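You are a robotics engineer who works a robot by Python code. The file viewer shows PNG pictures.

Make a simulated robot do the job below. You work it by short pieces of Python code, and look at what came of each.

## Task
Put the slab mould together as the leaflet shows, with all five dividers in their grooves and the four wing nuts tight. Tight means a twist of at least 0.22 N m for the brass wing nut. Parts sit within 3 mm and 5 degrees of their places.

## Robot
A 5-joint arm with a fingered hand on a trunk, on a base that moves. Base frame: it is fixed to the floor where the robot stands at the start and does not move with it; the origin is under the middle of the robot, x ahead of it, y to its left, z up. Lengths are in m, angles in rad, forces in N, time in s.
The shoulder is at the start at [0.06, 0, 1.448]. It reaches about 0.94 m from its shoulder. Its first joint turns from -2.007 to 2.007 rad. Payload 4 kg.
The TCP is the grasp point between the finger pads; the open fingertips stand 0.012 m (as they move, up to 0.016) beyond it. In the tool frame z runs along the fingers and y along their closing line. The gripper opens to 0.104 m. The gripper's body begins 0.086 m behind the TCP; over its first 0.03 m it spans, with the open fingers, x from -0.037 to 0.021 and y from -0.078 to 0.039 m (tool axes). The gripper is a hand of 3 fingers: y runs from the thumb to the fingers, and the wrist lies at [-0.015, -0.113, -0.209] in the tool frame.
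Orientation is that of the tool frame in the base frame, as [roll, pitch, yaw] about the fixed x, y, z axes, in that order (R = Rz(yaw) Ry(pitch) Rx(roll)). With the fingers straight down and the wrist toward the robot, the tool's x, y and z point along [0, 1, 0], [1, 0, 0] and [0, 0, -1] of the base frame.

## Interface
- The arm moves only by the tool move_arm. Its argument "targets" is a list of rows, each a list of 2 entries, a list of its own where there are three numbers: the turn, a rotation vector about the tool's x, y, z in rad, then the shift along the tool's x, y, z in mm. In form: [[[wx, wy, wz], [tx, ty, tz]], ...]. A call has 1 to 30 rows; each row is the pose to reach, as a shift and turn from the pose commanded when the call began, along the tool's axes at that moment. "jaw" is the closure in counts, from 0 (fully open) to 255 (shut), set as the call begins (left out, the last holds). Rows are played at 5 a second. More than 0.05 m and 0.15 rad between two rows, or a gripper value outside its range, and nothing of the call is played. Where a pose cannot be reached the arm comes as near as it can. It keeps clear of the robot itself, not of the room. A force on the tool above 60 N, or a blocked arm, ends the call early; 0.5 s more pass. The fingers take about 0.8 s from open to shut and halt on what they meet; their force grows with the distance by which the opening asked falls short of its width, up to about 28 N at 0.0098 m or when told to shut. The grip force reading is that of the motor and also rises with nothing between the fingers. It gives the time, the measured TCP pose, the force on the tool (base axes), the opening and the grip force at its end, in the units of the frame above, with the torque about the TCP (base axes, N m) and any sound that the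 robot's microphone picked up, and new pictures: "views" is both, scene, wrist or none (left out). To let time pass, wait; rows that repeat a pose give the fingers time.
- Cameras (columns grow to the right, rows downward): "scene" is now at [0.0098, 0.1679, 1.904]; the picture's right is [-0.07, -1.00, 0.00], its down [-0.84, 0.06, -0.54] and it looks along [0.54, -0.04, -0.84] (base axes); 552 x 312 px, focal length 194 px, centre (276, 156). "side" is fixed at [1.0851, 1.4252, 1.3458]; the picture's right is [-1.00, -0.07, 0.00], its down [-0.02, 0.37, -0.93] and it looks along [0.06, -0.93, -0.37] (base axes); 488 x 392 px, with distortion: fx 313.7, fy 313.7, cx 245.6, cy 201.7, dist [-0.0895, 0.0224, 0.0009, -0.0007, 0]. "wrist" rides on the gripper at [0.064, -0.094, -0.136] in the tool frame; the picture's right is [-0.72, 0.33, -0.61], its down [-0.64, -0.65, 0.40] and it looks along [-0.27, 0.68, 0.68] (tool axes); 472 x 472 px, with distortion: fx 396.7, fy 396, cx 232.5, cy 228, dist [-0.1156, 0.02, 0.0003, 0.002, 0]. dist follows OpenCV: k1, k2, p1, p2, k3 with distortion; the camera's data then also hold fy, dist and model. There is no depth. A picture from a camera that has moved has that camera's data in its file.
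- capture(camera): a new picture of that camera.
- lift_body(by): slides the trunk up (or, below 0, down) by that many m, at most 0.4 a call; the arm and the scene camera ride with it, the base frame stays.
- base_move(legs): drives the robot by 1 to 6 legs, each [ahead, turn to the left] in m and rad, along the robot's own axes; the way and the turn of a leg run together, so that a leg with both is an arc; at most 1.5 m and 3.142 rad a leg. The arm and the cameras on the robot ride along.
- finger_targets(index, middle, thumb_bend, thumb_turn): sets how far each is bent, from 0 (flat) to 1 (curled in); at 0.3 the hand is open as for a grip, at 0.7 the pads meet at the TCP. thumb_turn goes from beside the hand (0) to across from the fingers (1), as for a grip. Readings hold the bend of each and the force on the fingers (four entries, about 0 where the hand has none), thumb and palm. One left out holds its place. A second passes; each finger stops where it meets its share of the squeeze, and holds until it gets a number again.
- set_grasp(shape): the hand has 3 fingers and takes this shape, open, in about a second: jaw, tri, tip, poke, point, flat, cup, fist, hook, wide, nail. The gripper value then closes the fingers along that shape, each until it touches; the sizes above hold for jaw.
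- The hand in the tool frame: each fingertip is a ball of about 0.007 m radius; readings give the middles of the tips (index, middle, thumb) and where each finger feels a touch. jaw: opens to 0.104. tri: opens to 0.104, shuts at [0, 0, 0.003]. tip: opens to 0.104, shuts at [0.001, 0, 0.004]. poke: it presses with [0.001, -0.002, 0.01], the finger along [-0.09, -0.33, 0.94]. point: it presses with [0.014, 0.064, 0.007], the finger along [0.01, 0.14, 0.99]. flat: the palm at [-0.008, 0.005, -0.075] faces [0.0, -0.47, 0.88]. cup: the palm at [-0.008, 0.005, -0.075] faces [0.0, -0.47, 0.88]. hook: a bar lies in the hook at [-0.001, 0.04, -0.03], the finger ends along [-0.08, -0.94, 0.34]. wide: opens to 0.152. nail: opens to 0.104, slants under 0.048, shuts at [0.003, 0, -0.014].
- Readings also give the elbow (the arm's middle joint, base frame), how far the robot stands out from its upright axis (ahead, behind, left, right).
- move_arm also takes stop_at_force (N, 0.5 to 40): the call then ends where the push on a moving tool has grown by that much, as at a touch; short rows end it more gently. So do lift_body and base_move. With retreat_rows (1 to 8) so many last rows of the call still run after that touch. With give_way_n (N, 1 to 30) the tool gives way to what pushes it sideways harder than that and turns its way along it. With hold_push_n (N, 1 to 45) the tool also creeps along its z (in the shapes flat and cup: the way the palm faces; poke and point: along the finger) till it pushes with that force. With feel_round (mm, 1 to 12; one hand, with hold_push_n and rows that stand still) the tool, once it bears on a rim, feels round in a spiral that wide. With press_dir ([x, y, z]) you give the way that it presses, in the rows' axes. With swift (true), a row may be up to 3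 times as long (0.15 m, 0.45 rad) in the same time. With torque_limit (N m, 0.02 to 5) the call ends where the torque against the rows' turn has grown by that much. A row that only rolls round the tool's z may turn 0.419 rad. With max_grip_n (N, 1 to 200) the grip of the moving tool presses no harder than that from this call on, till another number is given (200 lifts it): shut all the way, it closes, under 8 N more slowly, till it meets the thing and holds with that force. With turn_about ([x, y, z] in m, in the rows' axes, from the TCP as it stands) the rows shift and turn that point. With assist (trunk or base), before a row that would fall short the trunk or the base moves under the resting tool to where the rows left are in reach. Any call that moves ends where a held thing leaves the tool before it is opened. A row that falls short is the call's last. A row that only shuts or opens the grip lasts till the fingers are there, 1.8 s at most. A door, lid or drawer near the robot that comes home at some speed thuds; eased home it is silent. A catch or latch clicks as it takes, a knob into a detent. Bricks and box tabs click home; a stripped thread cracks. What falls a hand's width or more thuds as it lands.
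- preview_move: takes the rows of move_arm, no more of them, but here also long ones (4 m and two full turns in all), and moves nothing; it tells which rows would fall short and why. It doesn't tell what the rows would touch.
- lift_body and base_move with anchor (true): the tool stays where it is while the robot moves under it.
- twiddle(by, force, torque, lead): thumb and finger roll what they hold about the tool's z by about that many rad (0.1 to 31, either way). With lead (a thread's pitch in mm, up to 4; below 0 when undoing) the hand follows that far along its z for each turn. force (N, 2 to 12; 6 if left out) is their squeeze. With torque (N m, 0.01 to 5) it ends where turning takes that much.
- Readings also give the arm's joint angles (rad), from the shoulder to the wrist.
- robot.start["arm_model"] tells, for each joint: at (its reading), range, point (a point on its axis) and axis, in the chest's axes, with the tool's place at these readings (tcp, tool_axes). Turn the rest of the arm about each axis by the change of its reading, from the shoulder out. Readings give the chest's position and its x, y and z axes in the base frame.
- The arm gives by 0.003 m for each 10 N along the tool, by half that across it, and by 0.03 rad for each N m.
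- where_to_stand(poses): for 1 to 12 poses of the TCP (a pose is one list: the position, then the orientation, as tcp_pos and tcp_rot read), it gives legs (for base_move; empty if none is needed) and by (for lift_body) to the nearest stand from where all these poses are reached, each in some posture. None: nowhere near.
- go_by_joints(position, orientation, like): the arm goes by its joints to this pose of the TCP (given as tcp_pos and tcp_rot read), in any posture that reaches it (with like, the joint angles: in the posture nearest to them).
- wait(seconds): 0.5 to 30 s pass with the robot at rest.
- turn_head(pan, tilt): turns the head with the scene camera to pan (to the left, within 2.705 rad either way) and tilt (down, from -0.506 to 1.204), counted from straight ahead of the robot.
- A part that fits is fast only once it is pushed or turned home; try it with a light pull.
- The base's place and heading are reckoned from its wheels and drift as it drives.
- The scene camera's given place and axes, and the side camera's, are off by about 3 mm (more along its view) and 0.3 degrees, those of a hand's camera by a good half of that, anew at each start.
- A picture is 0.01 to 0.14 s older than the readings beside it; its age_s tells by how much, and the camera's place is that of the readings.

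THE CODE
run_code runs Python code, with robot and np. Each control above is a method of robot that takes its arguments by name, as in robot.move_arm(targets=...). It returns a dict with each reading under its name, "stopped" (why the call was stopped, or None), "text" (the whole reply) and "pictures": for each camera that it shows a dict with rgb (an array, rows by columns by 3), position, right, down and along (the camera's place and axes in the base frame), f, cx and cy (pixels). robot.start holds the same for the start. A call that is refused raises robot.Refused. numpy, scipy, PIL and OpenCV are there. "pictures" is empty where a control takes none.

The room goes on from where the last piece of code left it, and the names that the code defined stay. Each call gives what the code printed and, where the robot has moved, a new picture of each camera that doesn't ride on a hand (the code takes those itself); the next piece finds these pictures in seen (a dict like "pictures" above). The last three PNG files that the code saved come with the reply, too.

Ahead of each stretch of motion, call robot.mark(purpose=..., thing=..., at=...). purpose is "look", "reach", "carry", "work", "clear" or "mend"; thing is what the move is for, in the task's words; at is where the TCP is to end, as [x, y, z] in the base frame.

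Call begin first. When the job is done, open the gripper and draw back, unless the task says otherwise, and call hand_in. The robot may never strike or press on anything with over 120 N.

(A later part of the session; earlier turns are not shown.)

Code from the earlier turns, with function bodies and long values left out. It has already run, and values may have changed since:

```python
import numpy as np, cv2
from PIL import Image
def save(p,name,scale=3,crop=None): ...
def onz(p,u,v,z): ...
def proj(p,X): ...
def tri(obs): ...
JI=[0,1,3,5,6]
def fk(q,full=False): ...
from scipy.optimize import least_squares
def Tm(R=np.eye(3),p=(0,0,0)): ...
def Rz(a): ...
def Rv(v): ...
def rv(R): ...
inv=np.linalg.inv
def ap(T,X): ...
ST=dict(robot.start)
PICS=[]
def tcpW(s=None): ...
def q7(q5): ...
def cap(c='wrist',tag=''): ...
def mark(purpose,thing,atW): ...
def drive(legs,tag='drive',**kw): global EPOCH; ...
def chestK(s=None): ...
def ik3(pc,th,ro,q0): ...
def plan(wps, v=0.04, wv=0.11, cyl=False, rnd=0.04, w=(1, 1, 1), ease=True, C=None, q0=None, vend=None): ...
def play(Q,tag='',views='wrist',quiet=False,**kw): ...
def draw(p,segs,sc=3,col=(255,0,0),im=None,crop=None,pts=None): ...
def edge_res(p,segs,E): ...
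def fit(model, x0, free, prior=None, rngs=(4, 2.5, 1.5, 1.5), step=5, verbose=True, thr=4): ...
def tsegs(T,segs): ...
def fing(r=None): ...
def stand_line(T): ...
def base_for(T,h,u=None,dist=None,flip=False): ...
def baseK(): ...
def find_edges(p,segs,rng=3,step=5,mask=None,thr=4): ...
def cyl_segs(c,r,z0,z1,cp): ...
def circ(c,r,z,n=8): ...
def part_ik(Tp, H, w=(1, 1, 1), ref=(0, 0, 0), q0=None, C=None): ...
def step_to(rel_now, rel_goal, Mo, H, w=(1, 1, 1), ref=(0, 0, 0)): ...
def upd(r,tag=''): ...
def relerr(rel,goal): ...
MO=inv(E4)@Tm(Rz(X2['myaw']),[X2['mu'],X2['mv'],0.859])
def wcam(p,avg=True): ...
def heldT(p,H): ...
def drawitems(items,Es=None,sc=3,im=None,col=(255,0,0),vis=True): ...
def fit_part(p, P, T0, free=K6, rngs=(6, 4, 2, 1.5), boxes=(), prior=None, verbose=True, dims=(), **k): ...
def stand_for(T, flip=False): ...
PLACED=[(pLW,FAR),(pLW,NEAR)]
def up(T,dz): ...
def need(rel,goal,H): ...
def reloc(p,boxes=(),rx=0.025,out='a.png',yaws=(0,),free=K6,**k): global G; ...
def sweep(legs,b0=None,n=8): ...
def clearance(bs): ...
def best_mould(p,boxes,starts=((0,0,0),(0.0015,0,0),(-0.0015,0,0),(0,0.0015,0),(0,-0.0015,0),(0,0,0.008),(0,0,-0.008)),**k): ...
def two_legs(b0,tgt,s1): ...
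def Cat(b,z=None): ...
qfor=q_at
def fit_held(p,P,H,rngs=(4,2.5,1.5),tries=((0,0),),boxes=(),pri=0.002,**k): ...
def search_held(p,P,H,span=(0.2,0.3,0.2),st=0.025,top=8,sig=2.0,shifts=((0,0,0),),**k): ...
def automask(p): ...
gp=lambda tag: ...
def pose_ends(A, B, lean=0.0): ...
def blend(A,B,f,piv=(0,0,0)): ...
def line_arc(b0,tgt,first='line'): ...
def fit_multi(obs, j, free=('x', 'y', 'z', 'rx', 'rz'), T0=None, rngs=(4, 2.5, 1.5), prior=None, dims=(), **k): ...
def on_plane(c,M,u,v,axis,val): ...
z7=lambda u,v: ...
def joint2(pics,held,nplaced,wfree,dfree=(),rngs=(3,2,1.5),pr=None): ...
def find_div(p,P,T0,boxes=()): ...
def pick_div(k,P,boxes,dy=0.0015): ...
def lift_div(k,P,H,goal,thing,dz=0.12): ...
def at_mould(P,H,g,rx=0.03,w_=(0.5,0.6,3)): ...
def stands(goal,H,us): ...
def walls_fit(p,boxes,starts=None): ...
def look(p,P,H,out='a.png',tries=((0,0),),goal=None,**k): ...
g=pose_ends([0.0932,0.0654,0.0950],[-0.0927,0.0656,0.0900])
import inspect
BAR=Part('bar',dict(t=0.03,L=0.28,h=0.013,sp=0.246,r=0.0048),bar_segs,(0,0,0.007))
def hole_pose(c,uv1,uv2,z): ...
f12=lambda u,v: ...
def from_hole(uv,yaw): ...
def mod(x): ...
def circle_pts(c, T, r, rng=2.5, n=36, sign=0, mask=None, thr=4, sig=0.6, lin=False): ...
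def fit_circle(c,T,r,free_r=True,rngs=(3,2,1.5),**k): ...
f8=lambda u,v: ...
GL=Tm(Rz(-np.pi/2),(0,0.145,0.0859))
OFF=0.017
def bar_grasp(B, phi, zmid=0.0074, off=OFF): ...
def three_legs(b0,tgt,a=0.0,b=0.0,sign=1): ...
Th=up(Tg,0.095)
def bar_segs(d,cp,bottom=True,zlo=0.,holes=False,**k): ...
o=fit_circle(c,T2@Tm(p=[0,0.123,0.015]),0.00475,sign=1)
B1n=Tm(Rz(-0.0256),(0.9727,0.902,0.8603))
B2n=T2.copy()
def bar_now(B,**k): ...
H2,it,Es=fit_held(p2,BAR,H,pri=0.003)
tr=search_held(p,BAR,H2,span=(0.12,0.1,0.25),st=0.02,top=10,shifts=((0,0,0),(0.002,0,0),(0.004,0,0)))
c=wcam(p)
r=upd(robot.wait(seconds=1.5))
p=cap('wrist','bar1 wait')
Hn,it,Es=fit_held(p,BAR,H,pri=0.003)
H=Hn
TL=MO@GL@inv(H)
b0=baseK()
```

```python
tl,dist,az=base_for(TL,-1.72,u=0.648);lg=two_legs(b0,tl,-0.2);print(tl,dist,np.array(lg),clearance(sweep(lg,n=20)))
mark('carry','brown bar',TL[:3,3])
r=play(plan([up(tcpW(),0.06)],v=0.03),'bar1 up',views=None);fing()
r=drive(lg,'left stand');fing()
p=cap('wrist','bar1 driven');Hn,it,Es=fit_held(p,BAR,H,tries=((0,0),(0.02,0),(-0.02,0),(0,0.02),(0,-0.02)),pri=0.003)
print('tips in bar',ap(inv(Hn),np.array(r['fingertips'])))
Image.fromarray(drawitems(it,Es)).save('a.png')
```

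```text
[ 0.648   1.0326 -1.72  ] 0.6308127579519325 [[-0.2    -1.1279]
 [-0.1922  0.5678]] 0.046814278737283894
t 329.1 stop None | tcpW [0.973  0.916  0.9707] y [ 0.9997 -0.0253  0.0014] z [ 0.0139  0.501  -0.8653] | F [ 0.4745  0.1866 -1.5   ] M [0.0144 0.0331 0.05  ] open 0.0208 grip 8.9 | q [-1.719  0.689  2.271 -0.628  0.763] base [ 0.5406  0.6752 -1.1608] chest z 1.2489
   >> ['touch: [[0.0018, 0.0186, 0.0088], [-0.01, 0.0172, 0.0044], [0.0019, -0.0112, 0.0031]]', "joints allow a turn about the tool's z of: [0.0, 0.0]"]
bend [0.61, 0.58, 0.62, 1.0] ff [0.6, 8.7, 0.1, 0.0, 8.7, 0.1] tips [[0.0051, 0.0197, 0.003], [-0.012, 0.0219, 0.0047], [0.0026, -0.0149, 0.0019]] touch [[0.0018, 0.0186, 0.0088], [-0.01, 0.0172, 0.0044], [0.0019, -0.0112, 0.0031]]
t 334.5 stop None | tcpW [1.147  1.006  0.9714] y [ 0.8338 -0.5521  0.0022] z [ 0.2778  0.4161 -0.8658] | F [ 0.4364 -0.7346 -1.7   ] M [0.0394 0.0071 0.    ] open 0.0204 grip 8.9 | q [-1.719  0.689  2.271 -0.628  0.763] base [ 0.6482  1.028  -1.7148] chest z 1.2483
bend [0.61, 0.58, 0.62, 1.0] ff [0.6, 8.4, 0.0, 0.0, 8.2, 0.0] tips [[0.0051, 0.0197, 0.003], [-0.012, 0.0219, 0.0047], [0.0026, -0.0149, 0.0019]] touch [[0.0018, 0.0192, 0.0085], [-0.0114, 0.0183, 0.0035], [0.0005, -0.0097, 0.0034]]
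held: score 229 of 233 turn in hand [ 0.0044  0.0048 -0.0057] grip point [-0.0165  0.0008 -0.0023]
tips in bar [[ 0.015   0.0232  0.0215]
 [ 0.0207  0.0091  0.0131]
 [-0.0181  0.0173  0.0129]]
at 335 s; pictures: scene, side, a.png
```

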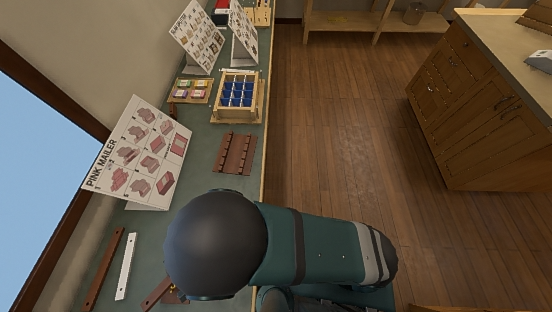

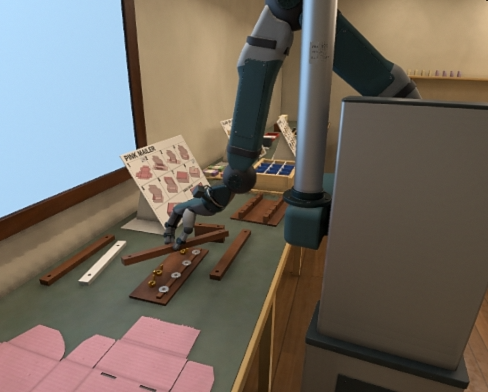

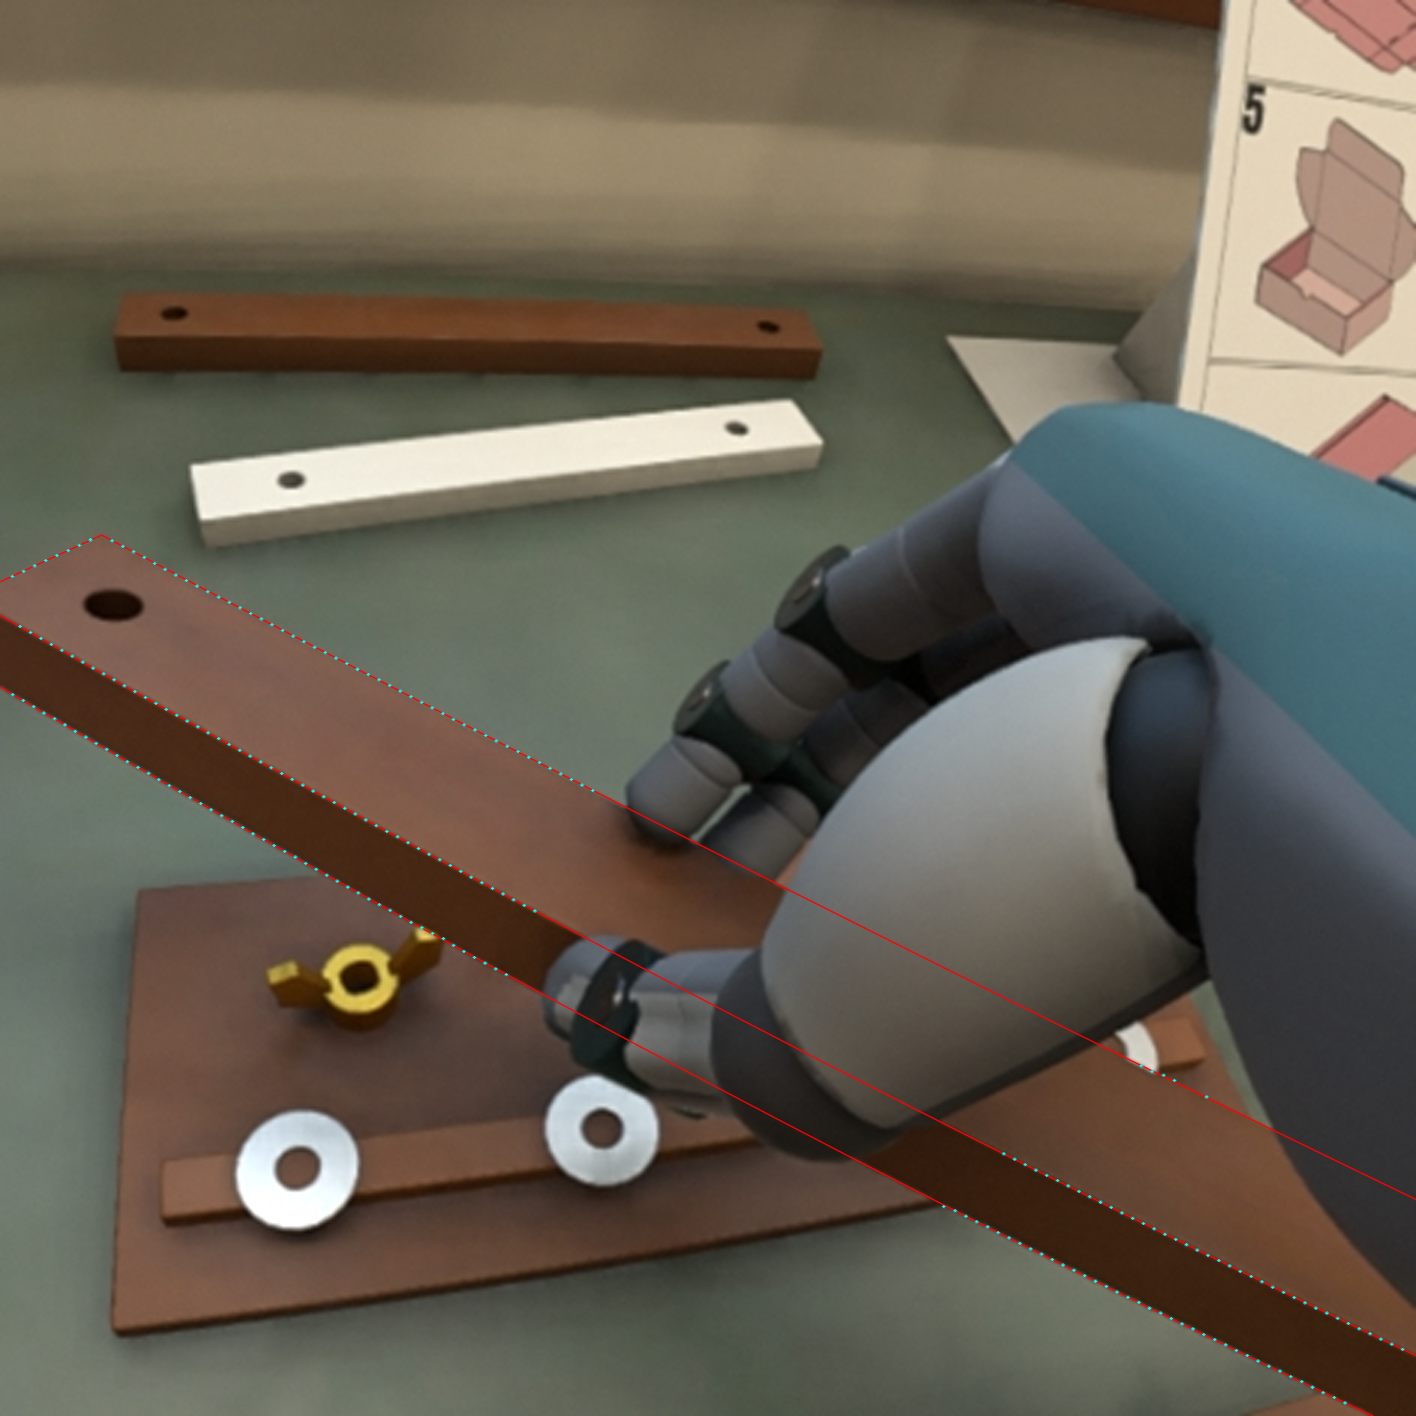

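```python
H=Hn
def bar_path(Q,H):
    C=chestK();E=np.array([ap(C@fk(q)@H,[[0,0.14,0],[0,-0.14,0]]).ravel() for q in Q]);print(E[::3].round(3))
qg,e,er=part_ik(up(MO@GL,0.058),H,(1,1,3),q0=qfor(up(TL,0.058),chestK()));print(qg[JI],e,er)
Tm_=chestK()@fk(qg);qv=q7((np.array(ST['joint angles'])[JI]+qg[JI])/2)
qv,_=ik3(ap(inv(chestK()),[1.08,0.55,1.035]),qg[1]+qg[3]+qg[5],qg[6],qv)
Q=plan([qv,qg],v=0.042,wv=0.10,rnd=0.1);bar_path(Q,H);print(len(Q))
```

```text
[-0.6617  1.1433  1.0898 -0.0877  0.543 ] [0. 0. 0.] [-0.0027 -0.0016 -0.0005]
[[1.225 1.104 0.958 1.05  0.886 0.949]
 [1.226 1.004 0.97  1.021 0.813 0.961]
 [1.224 0.864 0.986 0.985 0.717 0.979]
 [1.216 0.723 1.001 0.955 0.621 0.998]
 [1.205 0.583 1.013 0.933 0.521 1.012]
 [1.199 0.442 1.011 0.92  0.415 1.012]
 [1.194 0.311 1.005 0.914 0.31  1.005]]
21
at 335 s; pictures: none, as the robot has not moved
```

```python
r=play(Q+[Q[-1]],'bar1 over');fing()
p=cap('wrist','bar1 over')
H,it,Es=fit_held(p,BAR,H,tries=((0,0),(0.02,0),(-0.02,0),(0,0.02),(0,-0.02)),pri=0.003)
d=reloc(p,boxes=[BAR.box(heldT(p,H),0.001)],rx=0.03,yaws=(-0.04,-0.02,0,0.02,0.04),out=None)
H,M1,rel=look(p,BAR,H,goal=GL,pri=0.003)
print(baseK(),stand_for(need(rel,GL,H))[:2],step_to(rel,GL,MO,H,(1,1,3)))
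```

```text
t 339.1 stop None | tcpW [1.0691 0.2796 1.0225] y [ 0.0756 -0.9669  0.2439] z [ 0.4595 -0.1833 -0.869 ] | F [ 0.1337 -0.1792 -0.9   ] M [ 0.0348 -0.0242  0.02  ] open 0.0204 grip 8.7 | q [-0.661  1.138  1.093 -0.08   0.543] base [ 0.6482  1.028  -1.7148] chest z 1.2483
   >> ['touch: [[0.0044, 0.0195, 0.0105], [-0.0116, 0.0177, 0.0052], [0.0009, -0.0105, 0.0037]]', "joints allow a turn about the tool's z of: [0.0, 0.0]"]
bend [0.61, 0.58, 0.62, 1.0] ff [0.8, 7.9, 0.0, 0.0, 8.2, 0.0] tips [[0.0051, 0.0197, 0.003], [-0.012, 0.0219, 0.0047], [0.0018, -0.0155, 0.0019]] touch [[0.0044, 0.0195, 0.0105], [-0.0116, 0.0177, 0.0052], [0.0009, -0.0105, 0.0037]]
held: score 226 of 235 turn in hand [ 0.0114  0.0041 -0.021 ] grip point [-0.0163  0.0004 -0.002 ]
n [142, 132, 14, 117, 12, 1, 0, 14, 10, 0] median |res| 0.14 px x=0.0001(0.0001) y=0.0008(0.0001) z=0.0026(0.0001) rx=-0.0019(0.0005) ry=-0.0024(0.0008) rz=0.0021(0.0004)
drift [ 0.0016 -0.0006  0.0026] [-0.0019 -0.0024  0.0021]
held: score 224 of 234 turn in hand [-0.0004 -0.     -0.0004] grip point [-0.0162  0.0004 -0.0021]
mould: n [140, 121, 13, 117, 12] score 308 med 0.13 moved [ 0.0003 -0.0002  0.0025] [-0.0016 -0.0026  0.0002]
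ends [ 0.1414  0.1443  0.1437 -0.1395  0.1502  0.1434] err [-0.0023  0.0009  0.0576] [ 0.001   0.0063 -0.0209]
[ 0.6503  1.0304 -1.7171] (np.float64(0.025979113777935534), np.float64(0.6073628445283163)) (array([-0.6605,  1.2671,  0.    ,  1.0158,  0.    , -0.1364,  0.5105]), array([0., 0., 0.]), array([-0.02  , -0.0116, -0.0036]))
at 339 s; pictures: scene, side, a.png
```

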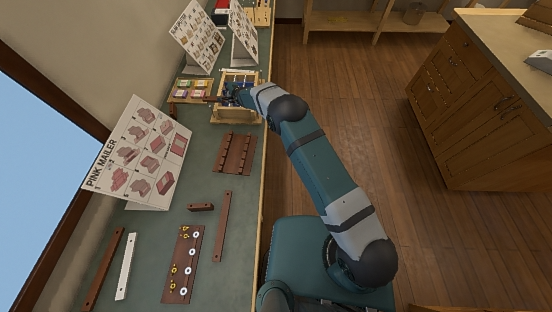

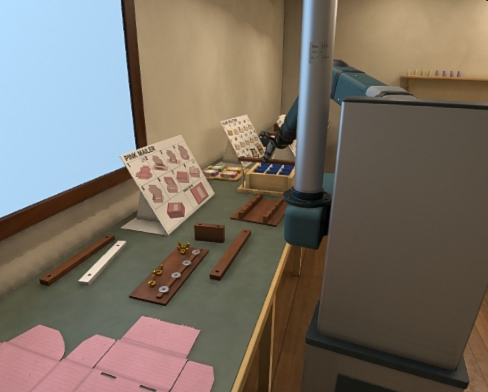

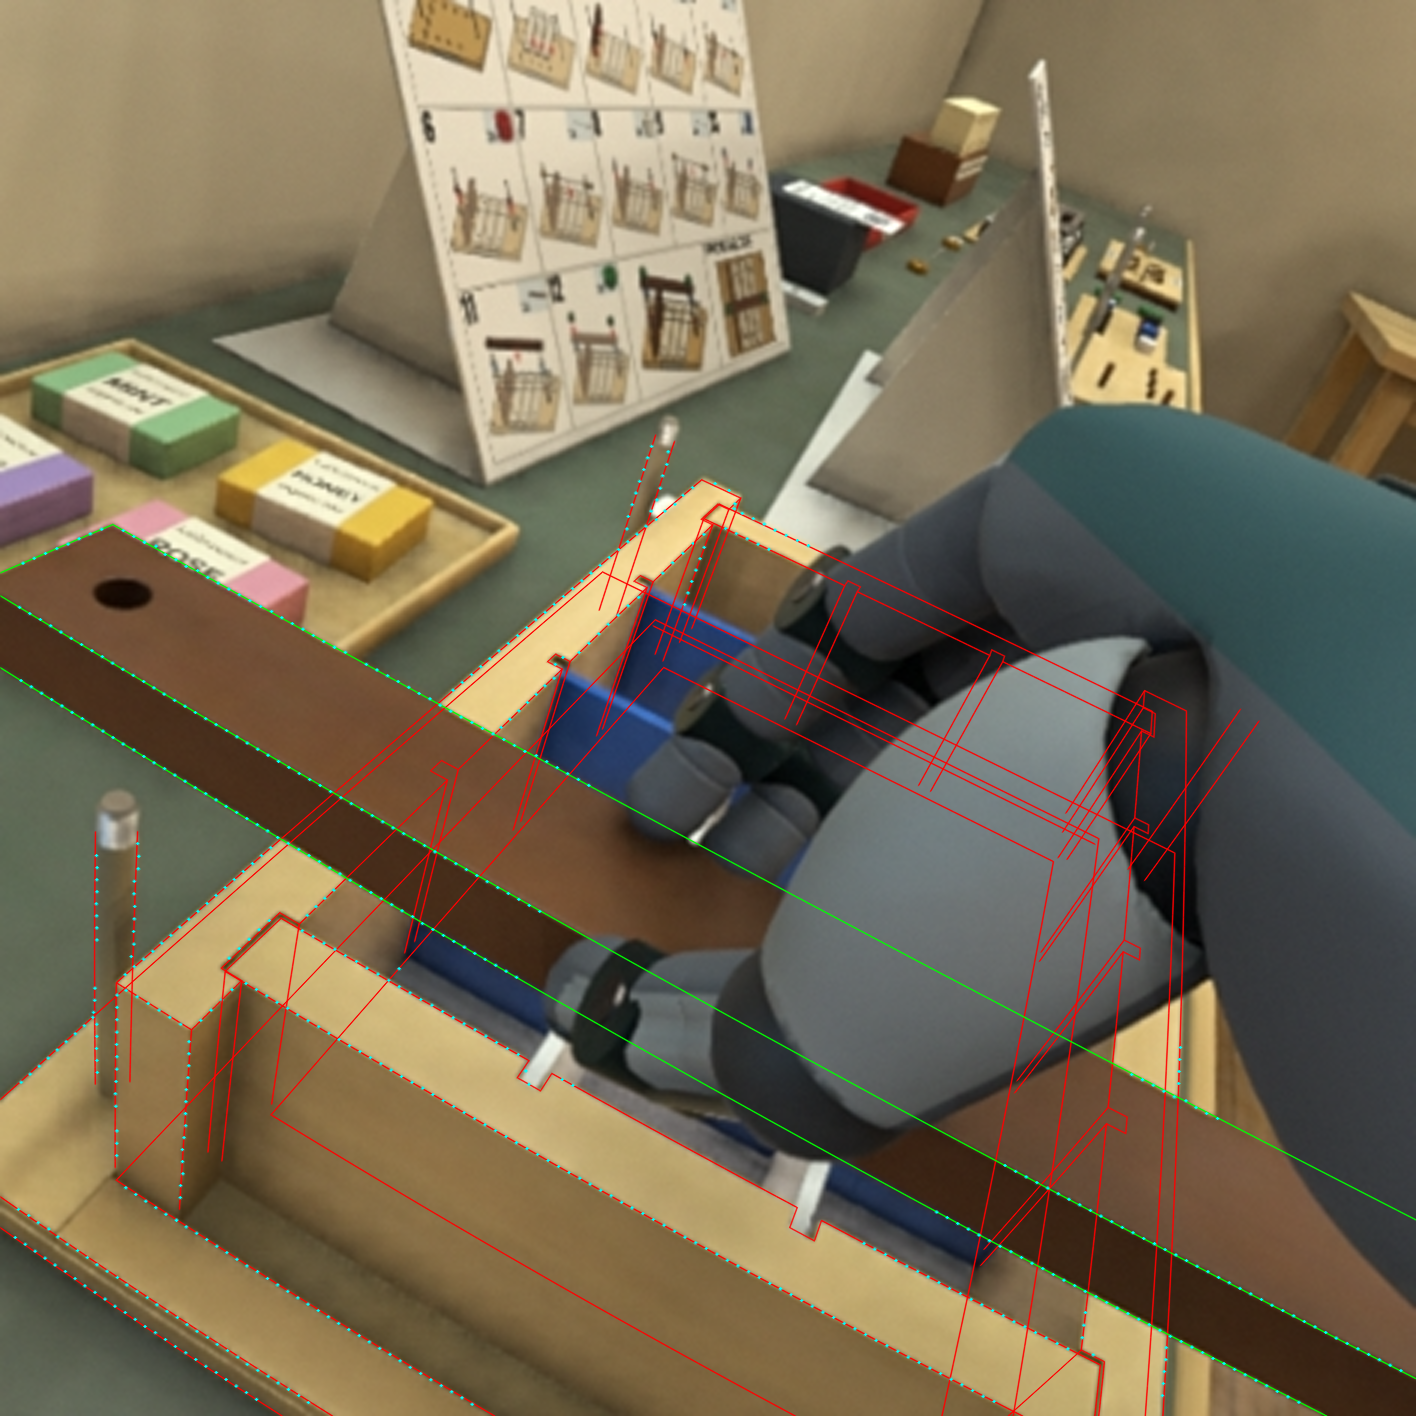

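```python
c=wcam(p);M1=look(p,BAR,H,goal=GL,pri=0.003,out=None)[1];c=wcam(p)
save(p,'b.png',14,crop=(15,250,65,300))
for z in(0.116,0.117,0.118,0.119): print(z,proj(c,ap(M1,[0.123,0.145,z]))*3+1)
o=fit_circle(c,M1@Tm(p=[0.123,0.145,0.118]),0.003,rngs=(2,1.5));print(ap(inv(M1),o[0]),o[1:3],len(o[3]))
Th=heldT(p,H);o=fit_circle(c,Th@Tm(p=[0,0.123,0.015]),0.00475,sign=1);print('hole',ap(inv(Th),o[0]),o[1:3])
HOLES=np.array([[0,0.123,0],[0,-0.123,0]])
def holes(rel): print('holes (bottom) from studs, mm:',((ap(rel,HOLES)-np.array([[0.123,np.sign(rel[1,3])*0.145,0.118],[-0.123,np.sign(rel[1,3])*0.145,0.118]]))*1000).round(1).tolist())
holes(rel)
```

```text
held: score 224 of 234 turn in hand [-0. -0. -0.] grip point [-0.0162  0.0004 -0.0021]
mould: n [140, 121, 13, 117, 12] score 308 med 0.13 moved [ 0.0002 -0.0001  0.0025] [-0.0016 -0.0026  0.    ]
ends [ 0.1414  0.1443  0.1437 -0.1395  0.1502  0.1434] err [-0.0023  0.0009  0.0576] [ 0.001   0.0063 -0.0209]
0.116 [[117.6874 782.4106]]
0.117 [[117.8159 778.532 ]]
0.118 [[117.9465 774.6334]]
0.119 [[118.0793 770.7147]]
Traceback (most recent call last):
  File "code192", line 4, in <module>
    o=fit_circle(c,M1@Tm(p=[0.123,0.145,0.118]),0.003,rngs=(2,1.5));print(ap(inv(M1),o[0]),o[1:3],len(o[3]))
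                                                                                     ~^^^
TypeError: 'NoneType' object is not subscriptable
at 339 s; pictures: b.png
```

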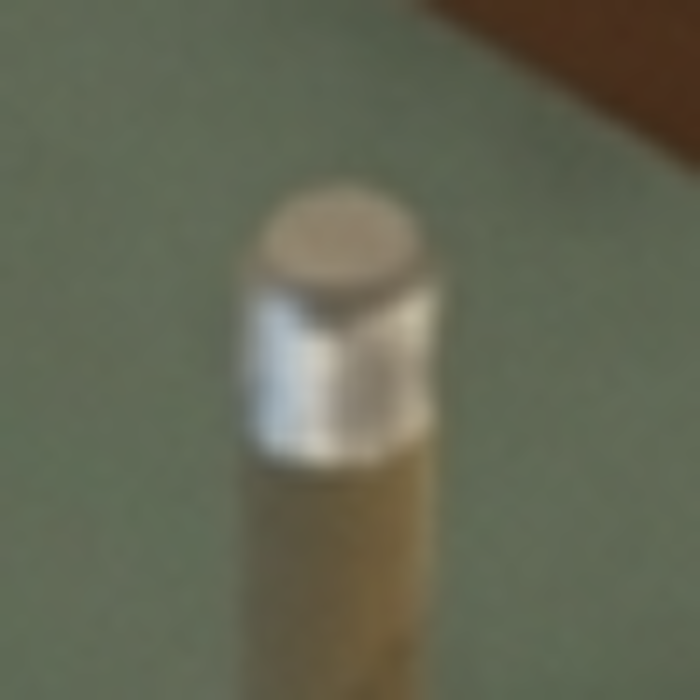

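```python
def stud_top(sx,sy,z=0.113): return np.array([sx*0.123,sy*0.145,z])
cand=[]
for i,q_ in enumerate(PICS):
    if q_['cam']!='wrist' or 'st' not in q_: continue
    c_=wcam(q_);mk=automask(q_)
    for sx in(1,-1):
        for sy in(1,-1):
            X=ap(MO,stud_top(sx,sy));dd=X-c_['position'];n=np.linalg.norm(dd)
            if dd@c_['along']<0.75*n or n>0.33: continue
            uv=proj(c_,X)[0]
            if (uv>12).all() and (uv<460).all() and not mk[int(uv[1]),int(uv[0])]: cand.append((i,q_['tag'],sx,sy,round(n,3),round(float(np.degrees(np.arctan2(dd[1],dd[0])))),round(float(np.degrees(np.arcsin(-dd[2]/n)))),uv.round()))
for x in cand: print(x)
```

```text
(18, 'lw1 over', 1, -1, np.float64(0.281), -60, 31, array([408., 412.]))
(19, '', 1, -1, np.float64(0.281), -60, 31, array([409., 412.]))
(20, '', 1, -1, np.float64(0.281), -60, 31, array([409., 412.]))
(21, '', 1, -1, np.float64(0.281), -60, 31, array([409., 412.]))
(33, '', 1, 1, np.float64(0.272), -21, 54, array([167., 280.]))
(41, 'lw2 over', -1, -1, np.float64(0.201), -146, 42, array([12., 77.]))
(42, 'lw2 low', -1, -1, np.float64(0.181), -145, 35, array([21., 19.]))
(47, 'ew1 pre', 1, 1, np.float64(0.324), -46, 35, array([ 93., 200.]))
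(48, 'ew1 down', 1, 1, np.float64(0.26), -43, 21, array([ 37., 101.]))
(49, 'ew1 lift', 1, 1, np.float64(0.313), -44, 41, array([ 99., 240.]))
(50, 'ew1 over', 1, 1, np.float64(0.263), -32, 45, array([ 21., 297.]))
(52, '', 1, 1, np.float64(0.275), -31, 46, array([ 28., 308.]))
(52, '', -1, 1, np.float64(0.235), -132, 58, array([447., 449.]))
(55, 'ew1 over', 1, 1, np.float64(0.264), -30, 43, array([ 26., 295.]))
(56, 'ew1 enter', 1, 1, np.float64(0.252), -30, 41, array([ 17., 275.]))
(58, 'clear', 1, 1, np.float64(0.326), -33, 50, array([ 68., 329.]))
(58, 'clear', -1, 1, np.float64(0.28), -122, 62, array([410., 446.]))
(66, 'ew2 swing', 1, -1, np.float64(0.289), -35, 52, array([ 38., 299.]))
(66, 'ew2 swing', -1, -1, np.float64(0.268), -136, 58, array([412., 435.]))
(67, 'ew2 down', 1, -1, np.float64(0.264), -36, 45, array([ 19., 261.]))
(68, 'ew2 fine', 1, -1, np.float64(0.259), -36, 45, array([ 20., 261.]))
(75, 'w2 approach', -1, 1, np.float64(0.314), -98, 25, array([384., 113.]))
(76, 'w2 gripped', -1, 1, np.float64(0.301), -99, 19, array([394.,  63.]))
(82, 'w2 over', 1, 1, np.float64(0.33), 47, 33, array([ 57., 202.]))
(83, 'w2 enter', 1, 1, np.float64(0.324), 47, 31, array([ 54., 191.]))
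(84, 'w2 righted', 1, 1, np.float64(0.327), 46, 31, array([ 63., 201.]))
(85, 'w2 aligned', 1, 1, np.float64(0.324), 47, 33, array([ 58., 197.]))
(86, 'w2 enter2', 1, 1, np.float64(0.321), 47, 31, array([ 49., 186.]))
(87, 'w2 seat', 1, 1, np.float64(0.295), 47, 21, array([ 15., 114.]))
(92, 'w1 gripped', -1, 1, np.float64(0.254), -99, 24, array([390., 102.]))
(107, 'at mould', 1, 1, np.float64(0.266), -28, 58, array([ 47., 371.]))
(108, 'b1 settle', 1, 1, np.float64(0.267), -28, 58, array([ 49., 370.]))
(110, 'b1 enter', 1, -1, np.float64(0.328), -62, 29, array([121., 142.]))
(111, 'b1 seat', 1, -1, np.float64(0.303), -62, 20, array([116.,  74.]))
(112, 'b1 clear', 1, 1, np.float64(0.307), -31, 44, array([ 31., 337.]))
(112, 'b1 clear', -1, 1, np.float64(0.246), -117, 60, array([415., 395.]))
(118, 'at mould', 1, -1, np.float64(0.322), -49, 42, array([123., 264.]))
(119, 'b2 over', 1, -1, np.float64(0.298), -49, 36, array([102., 218.]))
(120, 'b2 fine', 1, -1, np.float64(0.298), -49, 36, array([106., 219.]))
(121, 'b2 far in', 1, -1, np.float64(0.29), -49, 39, array([100., 211.]))
(122, 'b2 relift', 1, -1, np.float64(0.291), -48, 39, array([101., 213.]))
(123, 'b2 righted', 1, -1, np.float64(0.303), -50, 34, array([112., 228.]))
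(124, 'b2 enter', 1, -1, np.float64(0.294), -49, 32, array([104., 211.]))
(125, 'b2 seat', 1, -1, np.float64(0.267), -50, 22, array([ 80., 142.]))
(152, 'bar1 over', 1, 1, np.float64(0.25), -49, 43, array([ 39., 267.]))
(153, 'bar1 over', 1, 1, np.float64(0.25), -49, 43, array([ 39., 267.]))
at 339 s; pictures: none, as the robot has not moved
```

```python
import io,contextlib
def quiet(f,*a,**k):
    with contextlib.redirect_stdout(io.StringIO()): return f(*a,**k)
def stud_segs(sx,sy,cp,zt=0.113):
    cxy=(sx*0.123,sy*0.145);return cyl_segs(cxy,0.004,0.02,zt,cp)+circ(cxy,0.004,zt,16)
tiles=[];MF={}
for i,sx,sy in((153,1,1),(112,1,1),(112,-1,1),(58,1,1),(58,-1,1),(87,1,1),(125,1,-1),(66,1,-1),(66,-1,-1),(111,1,-1)):
    q_=PICS[i];c_=wcam(q_)
    if i not in MF:
        n=4 if i>71 else (3 if i>57 else 2)
        MF[i]=quiet(best_mould,q_,[P.box(MO@T,0.0015) for P,T in PLACED[4:]] if i>100 else [],placed=PLACED[:n])[0] if i!=153 else M1
    M_=MF[i];uv=proj(c_,ap(M_,stud_top(sx,sy)))[0];x0,y0=int(uv[0])-14,int(uv[1])-12
    pad=np.pad(c_['rgb'],((30,30),(30,30),(0,0)));sub=dict(c_,rgb=pad[y0+30:y0+30+40,x0+30:x0+30+28].copy(),cx=c_['cx']-x0,cy=c_['cy']-y0)
    im=draw(sub,tsegs(M_,stud_segs(sx,sy,ap(inv(M_),c_['position']))),10);cv2.putText(im,'%d %d %d'%(i,sx,sy),(5,20),0,0.7,(255,255,0),2);tiles.append(im)
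Image.fromarray(np.vstack([np.hstack(tiles[:5]),np.hstack(tiles[5:])])).save('a.png')
```

```text
at 339 s; pictures: a.png
```

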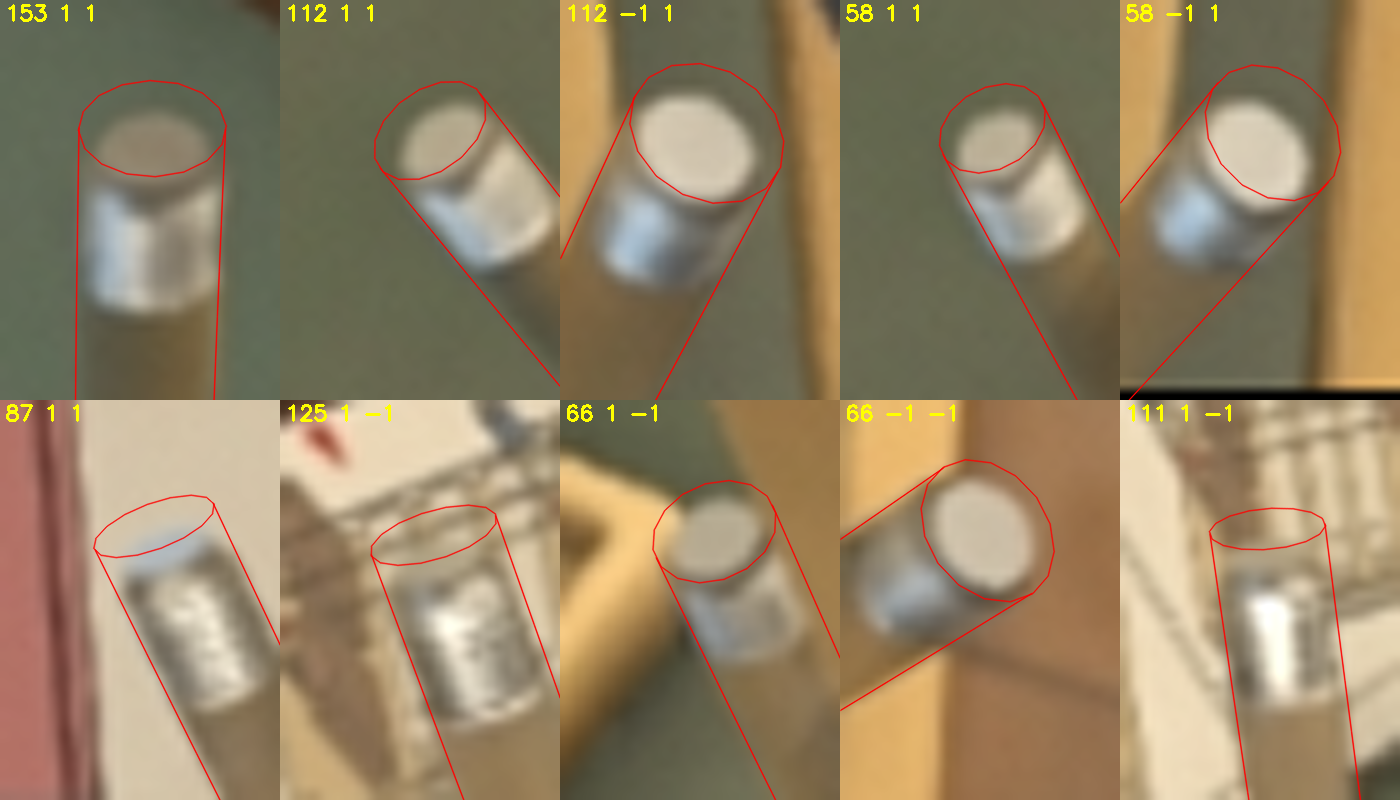

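```python
ZS=0.111
def holes(rel):
    s=np.sign(rel[1,3])*0.145;print('hole bottoms from stud tops, mm:',((ap(rel,HOLES)-np.array([[0.123,s,ZS],[-0.123,s,ZS]]))*1000).round(1).tolist())
def bar_goal(g,zfar,pitch=-0.02):
    # bar pose with its far hole's bottom at height zfar on the stud's axis
    T=g@Tm(Rv([pitch,0,0]));T[:3,3]+=np.r_[ap(g,HOLES[0])[:2],zfar]-ap(T,HOLES[0]);return T
def bar_step(rel,goal,H,w_=(1,0.8,10)): return step_to(rel,goal,MO,H,w_,ref=HOLES[0])
H,M1,rel=look(p,BAR,H,goal=GL,pri=0.003,out=None);holes(rel)
g=bar_goal(GL,ZS+0.003);qg,e,er=bar_step(rel,g,H);print(e,er)
Q=plan([qg],v=0.015);r=play(Q+[Q[-1]],'bar1 low');p=cap('wrist','bar1 low')
H,M1,rel=look(p,BAR,H,goal=GL,pri=0.003,tries=((0,0),(0,0.02),(0,-0.02)));holes(rel)
c=wcam(p);Th=heldT(p,H);o=fit_circle(c,Th@Tm(p=[0,0.123,0.015]),0.00475,sign=1);print('hole',ap(inv(Th),o[0]),o[1:3])
```

```text
held: score 224 of 234 turn in hand [-0. -0. -0.] grip point [-0.0162  0.0004 -0.0021]
mould: n [140, 121, 13, 117, 12] score 308 med 0.13 moved [ 0.0002 -0.0001  0.0025] [-0.0016 -0.0026  0.    ]
ends [ 0.1414  0.1443  0.1437 -0.1395  0.1502  0.1434] err [-0.0023  0.0009  0.0576] [ 0.001   0.0063 -0.0209]
Traceback (most recent call last):
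  File "code195", line 8, in <module>
    H,M1,rel=look(p,BAR,H,goal=GL,pri=0.003,out=None);holes(rel)
                                                      ~~~~~^^^^^
  File "code195", line 3, in holes
    s=np.sign(rel[1,3])*0.145;print('hole bottoms from stud tops, mm:',((ap(rel,HOLES)-np.array([[0.123,s,ZS],[-0.123,s,ZS]]))*1000).round(1).tolist())
                                                                                ^^^^^
NameError: name 'HOLES' is not defined
at 339 s; pictures: none, as the robot has not moved
```

```python
HOLES=np.array([[0,0.123,0],[0,-0.123,0]]);holes(rel)
g=bar_goal(GL,ZS+0.003);qg,e,er=bar_step(rel,g,H);print(e,er)
Q=plan([qg],v=0.015);r=play(Q+[Q[-1]],'bar1 low');p=cap('wrist','bar1 low')
H,M1,rel=look(p,BAR,H,goal=GL,pri=0.003,tries=((0,0),(0,0.02),(0,-0.02)));holes(rel)
c=wcam(p);Th=heldT(p,H);o=fit_circle(c,Th@Tm(p=[0,0.123,0.015]),0.00475,sign=1);print('hole',ap(inv(Th),o[0]),o[1:3])
```

```text
hole bottoms from stud tops, mm: [[0.9, -0.3, 32.7], [0.9, 4.8, 32.4]]
[0. 0. 0.] [-0.0084 -0.0073 -0.0001]
t 340.2 stop None | tcpW [1.0682 0.278  0.9939] y [ 0.0981 -0.9603  0.2611] z [ 0.4415 -0.1931 -0.8762] | F [-0.3998  0.5386 -0.5   ] M [ 0.0122 -0.0689 -0.02  ] open 0.0204 grip 8.2 | q [-0.661  1.201  1.052 -0.11   0.504] base [ 0.6489  1.0294 -1.7171] chest z 1.2483
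   >> ['touch: [[0.0039, 0.0202, 0.01], [-0.0106, 0.0185, 0.0043], [0.001, -0.0101, 0.0041]]', "joints allow a turn about the tool's z of: [0.0, 0.0]"]
held: score 207 of 234 turn in hand [-0.0036 -0.0013 -0.0045] grip point [-0.0158  0.0001 -0.0024]
mould: n [159, 124, 5, 68, 16] score 291 med 0.14 moved [0.0006 0.0005 0.0011] [-0.0018 -0.0023 -0.0008]
ends [ 0.1406  0.1429  0.1141 -0.1403  0.1444  0.1212] err [0.0013 0.0001 0.0318] [-0.0252 -0.016  -0.0054]
hole bottoms from stud tops, mm: [[0.1, -2.0, 3.6], [0.2, -0.6, 9.7]]
hole [0.0001 0.1232 0.015 ] (np.float64(0.0046971966438004555), np.float64(4.6221228124830593e-05))
at 340 s; pictures: scene, side, a.png
```

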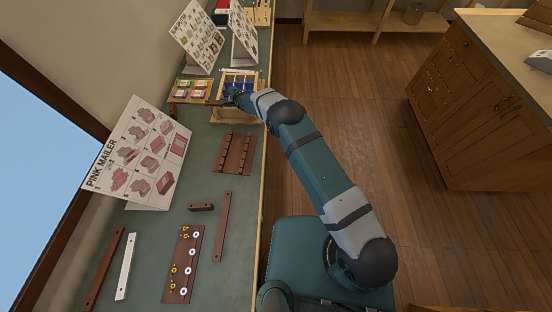

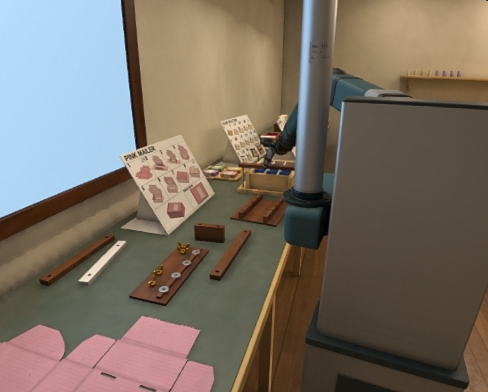

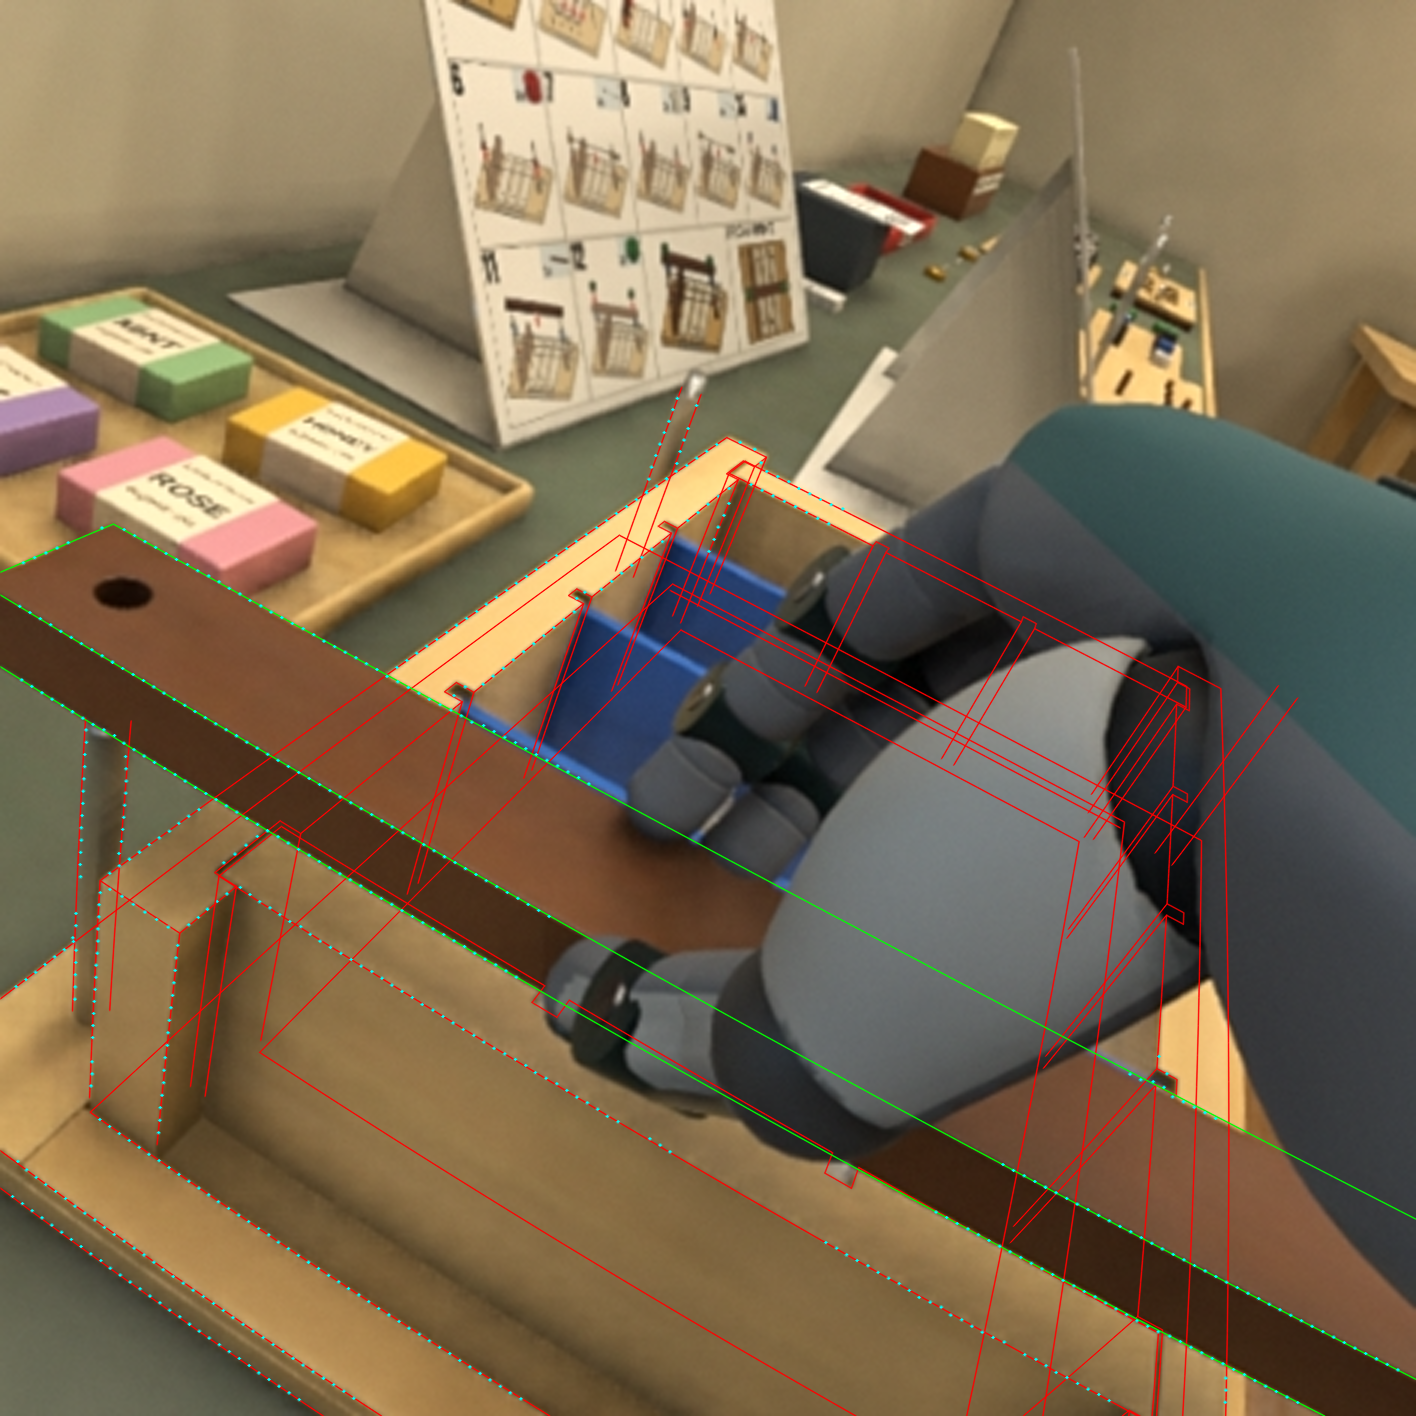

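```python
def fit_bar(p,H,bad=(),verbose=True,rngs=(2.5,1.5,1.2),pri=0.002):
    # edges and the far hole together; polygons in bad are left out
    c=wcam(p);Tt=heldT(p,np.eye(4));mk=automask(p).copy().astype(np.uint8)
    for b in bad: cv2.fillPoly(mk,[np.array(b,np.int32)],1)
    mk=mk>0;Tp=Tm(p=[0,OFF,0.012]);x=np.zeros(6);pose=lambda x:Tt@H@Tp@Tm(Rv(x[3:]),x[:3])@inv(Tp)
    for rng in rngs:
        T=pose(x);S0=BAR.segs(ap(inv(T),c['position']));E=find_edges(c,tsegs(T,S0),rng,3,mk,4)
        Eh=circle_pts(c,T@Tm(p=[0,0.123,0.015]),0.00475,max(rng,1.5),sign=1)
        def f(x):
            T=pose(x);r=[edge_res(c,tsegs(T,S0),E)]
            if len(Eh)>8:
                X=np.array([on_plane(c,T,u,v,2,0.015)[:2] for u,v in Eh[:,:2]])-[0,0.123];d=np.linalg.norm(X,axis=1);r.append((d-d.mean())*1500)
            return np.concatenate(r+[x[:3]/pri*0.15])
        o=least_squares(f,x,loss='cauchy',f_scale=0.15,x_scale=[1e-3]*3+[1e-2]*3);x=o.x
    T=pose(x);H2=inv(Tt)@T
    if verbose: print('bar: n',len(E),len(Eh),'med %.3f'%np.median(np.abs(o.fun[:len(E)])),'turn',x[3:],'holes in tool',ap(H2,HOLES).ravel())
    return H2,[(c,tsegs(T,S0),None)],[E]
pa=PICS[153];pb=p
Ha=fit_bar(pa,H)[0];Hb=fit_bar(pb,H,bad=[[(150,225),(215,255),(210,275),(145,240)],[(360,340),(400,355),(395,375),(355,355)]])[0]
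Hc=fit_bar(gp('bar1 driven'),fit_held(gp('bar1 driven'),BAR,Hn,pri=0.003)[0])[0]
pq=gp('bar1 down');Hd=fit_bar(pq,inv(heldT(pq,np.eye(4)))@B1n)[0];print('bar on the bench by this fit',ap(inv(B1n)@heldT(pq,Hd),HOLES)-HOLES,rv((inv(B1n)@heldT(pq,Hd))[:3,:3]))
M1=quiet(walls_fit,pb,[BAR.box(heldT(pb,H),0.001)])[0]
for H_ in(Ha,Hb,H): holes(inv(M1)@heldT(pb,H_))
print('mould z',(inv(MO)@M1)[:3,3])
```

```text
bar: n 315 36 med 0.070 turn [-0.0016 -0.0003 -0.0003] holes in tool [ 0.0869  0.0118  0.0659 -0.1284 -0.0172 -0.0494]
bar: n 287 36 med 0.056 turn [-0.0023 -0.0007 -0.0021] holes in tool [ 0.0869  0.0118  0.0656 -0.1283 -0.0176 -0.0499]
held: score 229 of 233 turn in hand [-0. -0. -0.] grip point [-0.0165  0.0008 -0.0023]
bar: n 306 36 med 0.048 turn [0.0009 0.0006 0.0007] holes in tool [ 0.0866  0.0091  0.0659 -0.1297 -0.0133 -0.0493]
bar: n 237 36 med 0.039 turn [0.0021 0.0367 0.0004] holes in tool [ 0.0836 -0.0027  0.0659 -0.1294 -0.0024 -0.0572]
bar on the bench by this fit [[-0.0024 -0.0019  0.0018]
 [-0.0023 -0.0019  0.0012]] [0.0021 0.0367 0.0004]
hole bottoms from stud tops, mm: [[0.4, -2.2, 3.3], [0.5, -0.7, 9.8]]
hole bottoms from stud tops, mm: [[0.3, -2.1, 3.5], [0.4, -0.2, 10.2]]
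hole bottoms from stud tops, mm: [[0.1, -2.0, 3.6], [0.2, -0.6, 9.7]]
mould z [ 0.0002 -0.0001  0.0011]
at 340 s; pictures: none, as the robot has not moved
```

```python
T1,it,Es,x,sc=fit_part(pq,BAR,B1n,free=('x','y','z','rz','rx'),rngs=(2.5,1.5),dims=('h',));print(T1[:3,3]-B1n[:3,3])
src=inspect.getsource(fit_bar).replace('0.015',"BAR.d['h']");exec(src)
BAR.d['h']=0.016;B1n[2,3]=0.8595
Hd=fit_bar(pq,inv(heldT(pq,np.eye(4)))@B1n)[0];print('bar on the bench by this fit',ap(inv(B1n)@heldT(pq,Hd),HOLES)-HOLES,rv((inv(B1n)@heldT(pq,Hd))[:3,:3]))
Ha=fit_bar(pa,Ha)[0];Hb=fit_bar(pb,Hb,bad=[[(150,225),(215,255),(210,275),(145,240)],[(360,340),(400,355),(395,375),(355,355)]])[0]
for H_ in(Ha,Hb): holes(inv(M1)@heldT(pb,H_));print(relerr(inv(M1)@heldT(pb,H_),GL),ap(inv(H_),np.array(ST['fingertips'])))
```

```text
n [177] median |res| 0.04 px x=0.0005(0.0002) y=0.0010(0.0004) z=-0.0037(0.0005) rz=0.0005(0.0026) rx=0.0025(0.0046) h=0.0165(0.0001)
[ 0.0005  0.001  -0.0037]
bar: n 245 36 med 0.040 turn [0.0023 0.0184 0.0004] holes in tool [ 0.0835 -0.0013  0.0691 -0.1296 -0.001  -0.054 ]
bar on the bench by this fit [[-0.001  -0.0004 -0.0003]
 [-0.0009 -0.0004 -0.0009]] [0.0023 0.0184 0.0004]
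bar: n 316 36 med 0.078 turn [ 0.0039 -0.0254  0.0034] holes in tool [ 0.0873  0.015   0.0719 -0.1287 -0.0135 -0.0424]
bar: n 287 36 med 0.064 turn [ 0.004  -0.025   0.0036] holes in tool [ 0.0873  0.015   0.0717 -0.1285 -0.0138 -0.0427]
hole bottoms from stud tops, mm: [[3.8, -6.2, -1.1], [3.9, -5.7, 4.6]]
(array([0.0059, 0.0039, 0.0269]), array([-0.023 , -0.0416, -0.0019])) [[ 0.0114  0.0194  0.0257]
 [ 0.0172  0.0054  0.0173]
 [-0.0222  0.0119  0.0174]]
hole bottoms from stud tops, mm: [[3.7, -6.2, -0.9], [3.8, -5.2, 4.9]]
(array([0.0057, 0.0038, 0.0271]), array([-0.0235, -0.0417, -0.0035])) [[ 0.0115  0.0194  0.0254]
 [ 0.0174  0.0055  0.017 ]
 [-0.022   0.0119  0.0171]]
at 340 s; pictures: none, as the robot has not moved
```

```python
ph=gp('bar1 hover');BAR.d['h']=0.015;B1n[2,3]=0.8603
def hole_px(p,T,s=1):
    c=wcam(p);o=fit_circle(c,T@Tm(p=[0,s*0.123,BAR.d['h']]),0.00475,sign=1);return (c,)+tuple(proj(c,o[0])[0]),o[1]
o1,o2=hole_px(ph,B1n),hole_px(pq,B1n);X,res=tri([o1[0],o2[0]]);print('near bar hole',X,res,o1[1],o2[1],'model',ap(B1n,[0,0.123,0.015]))
obs=[hole_px(q_,B2n)[0] for q_ in(ph,pq,gp('bar1 lift'))];print('far bar hole',*tri(obs))
for nm,q_ in(('hover',ph),('down',pq)):
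  c=wcam(q_);mk=automask(q_)
  for ztop in(0.8745,0.8755):
    Xh=onz(*hole_px(q_,B1n)[0],ztop);Tt=Tm(B1n[:3,:3],Xh)
    def mod(x):
        T=Tt@Tm(Rz(x['rz']))@Tm(p=[x['x'],-0.123,-x['h']]);return [(c,tsegs(T,BAR.segs(ap(inv(T),c['position']),x)),mk)]
    print(nm,ztop,end=' ');x,Es=fit(mod,dict(BAR.d,rz=0.,x=0.),['rz','x','t','h','L'],rngs=(2.5,1.5),step=3)
save(pq,'a.png',10,crop=(0,180,130,310))
```

```text
near bar hole [0.9771 1.0264 0.8726] [0.0002, 0.0002] 0.004761565000487717 0.004751658985792618 model [0.9758 1.025  0.8753]
far bar hole [1.0564 0.9611 0.8723] [0.0004, 0.0002, 0.0001]
hover 0.8745 n [311] median |res| 0.05 px rz=-0.0000(0.0003) x=-0.0001(0.0000) t=0.0300(0.0001) h=0.0173(0.0001) L=0.2811(0.0002)
hover 0.8755 n [315] median |res| 0.05 px rz=-0.0000(0.0003) x=-0.0001(0.0000) t=0.0299(0.0001) h=0.0172(0.0001) L=0.2810(0.0002)
down 0.8745 n [248] median |res| 0.05 px rz=-0.0010(0.0003) x=-0.0001(0.0000) t=0.0298(0.0000) h=0.0167(0.0001) L=0.2810(0.0003)
down 0.8755 n [253] median |res| 0.05 px rz=-0.0010(0.0003) x=-0.0001(0.0000) t=0.0296(0.0000) h=0.0166(0.0001) L=0.2808(0.0003)
at 340 s; pictures: a.png
```

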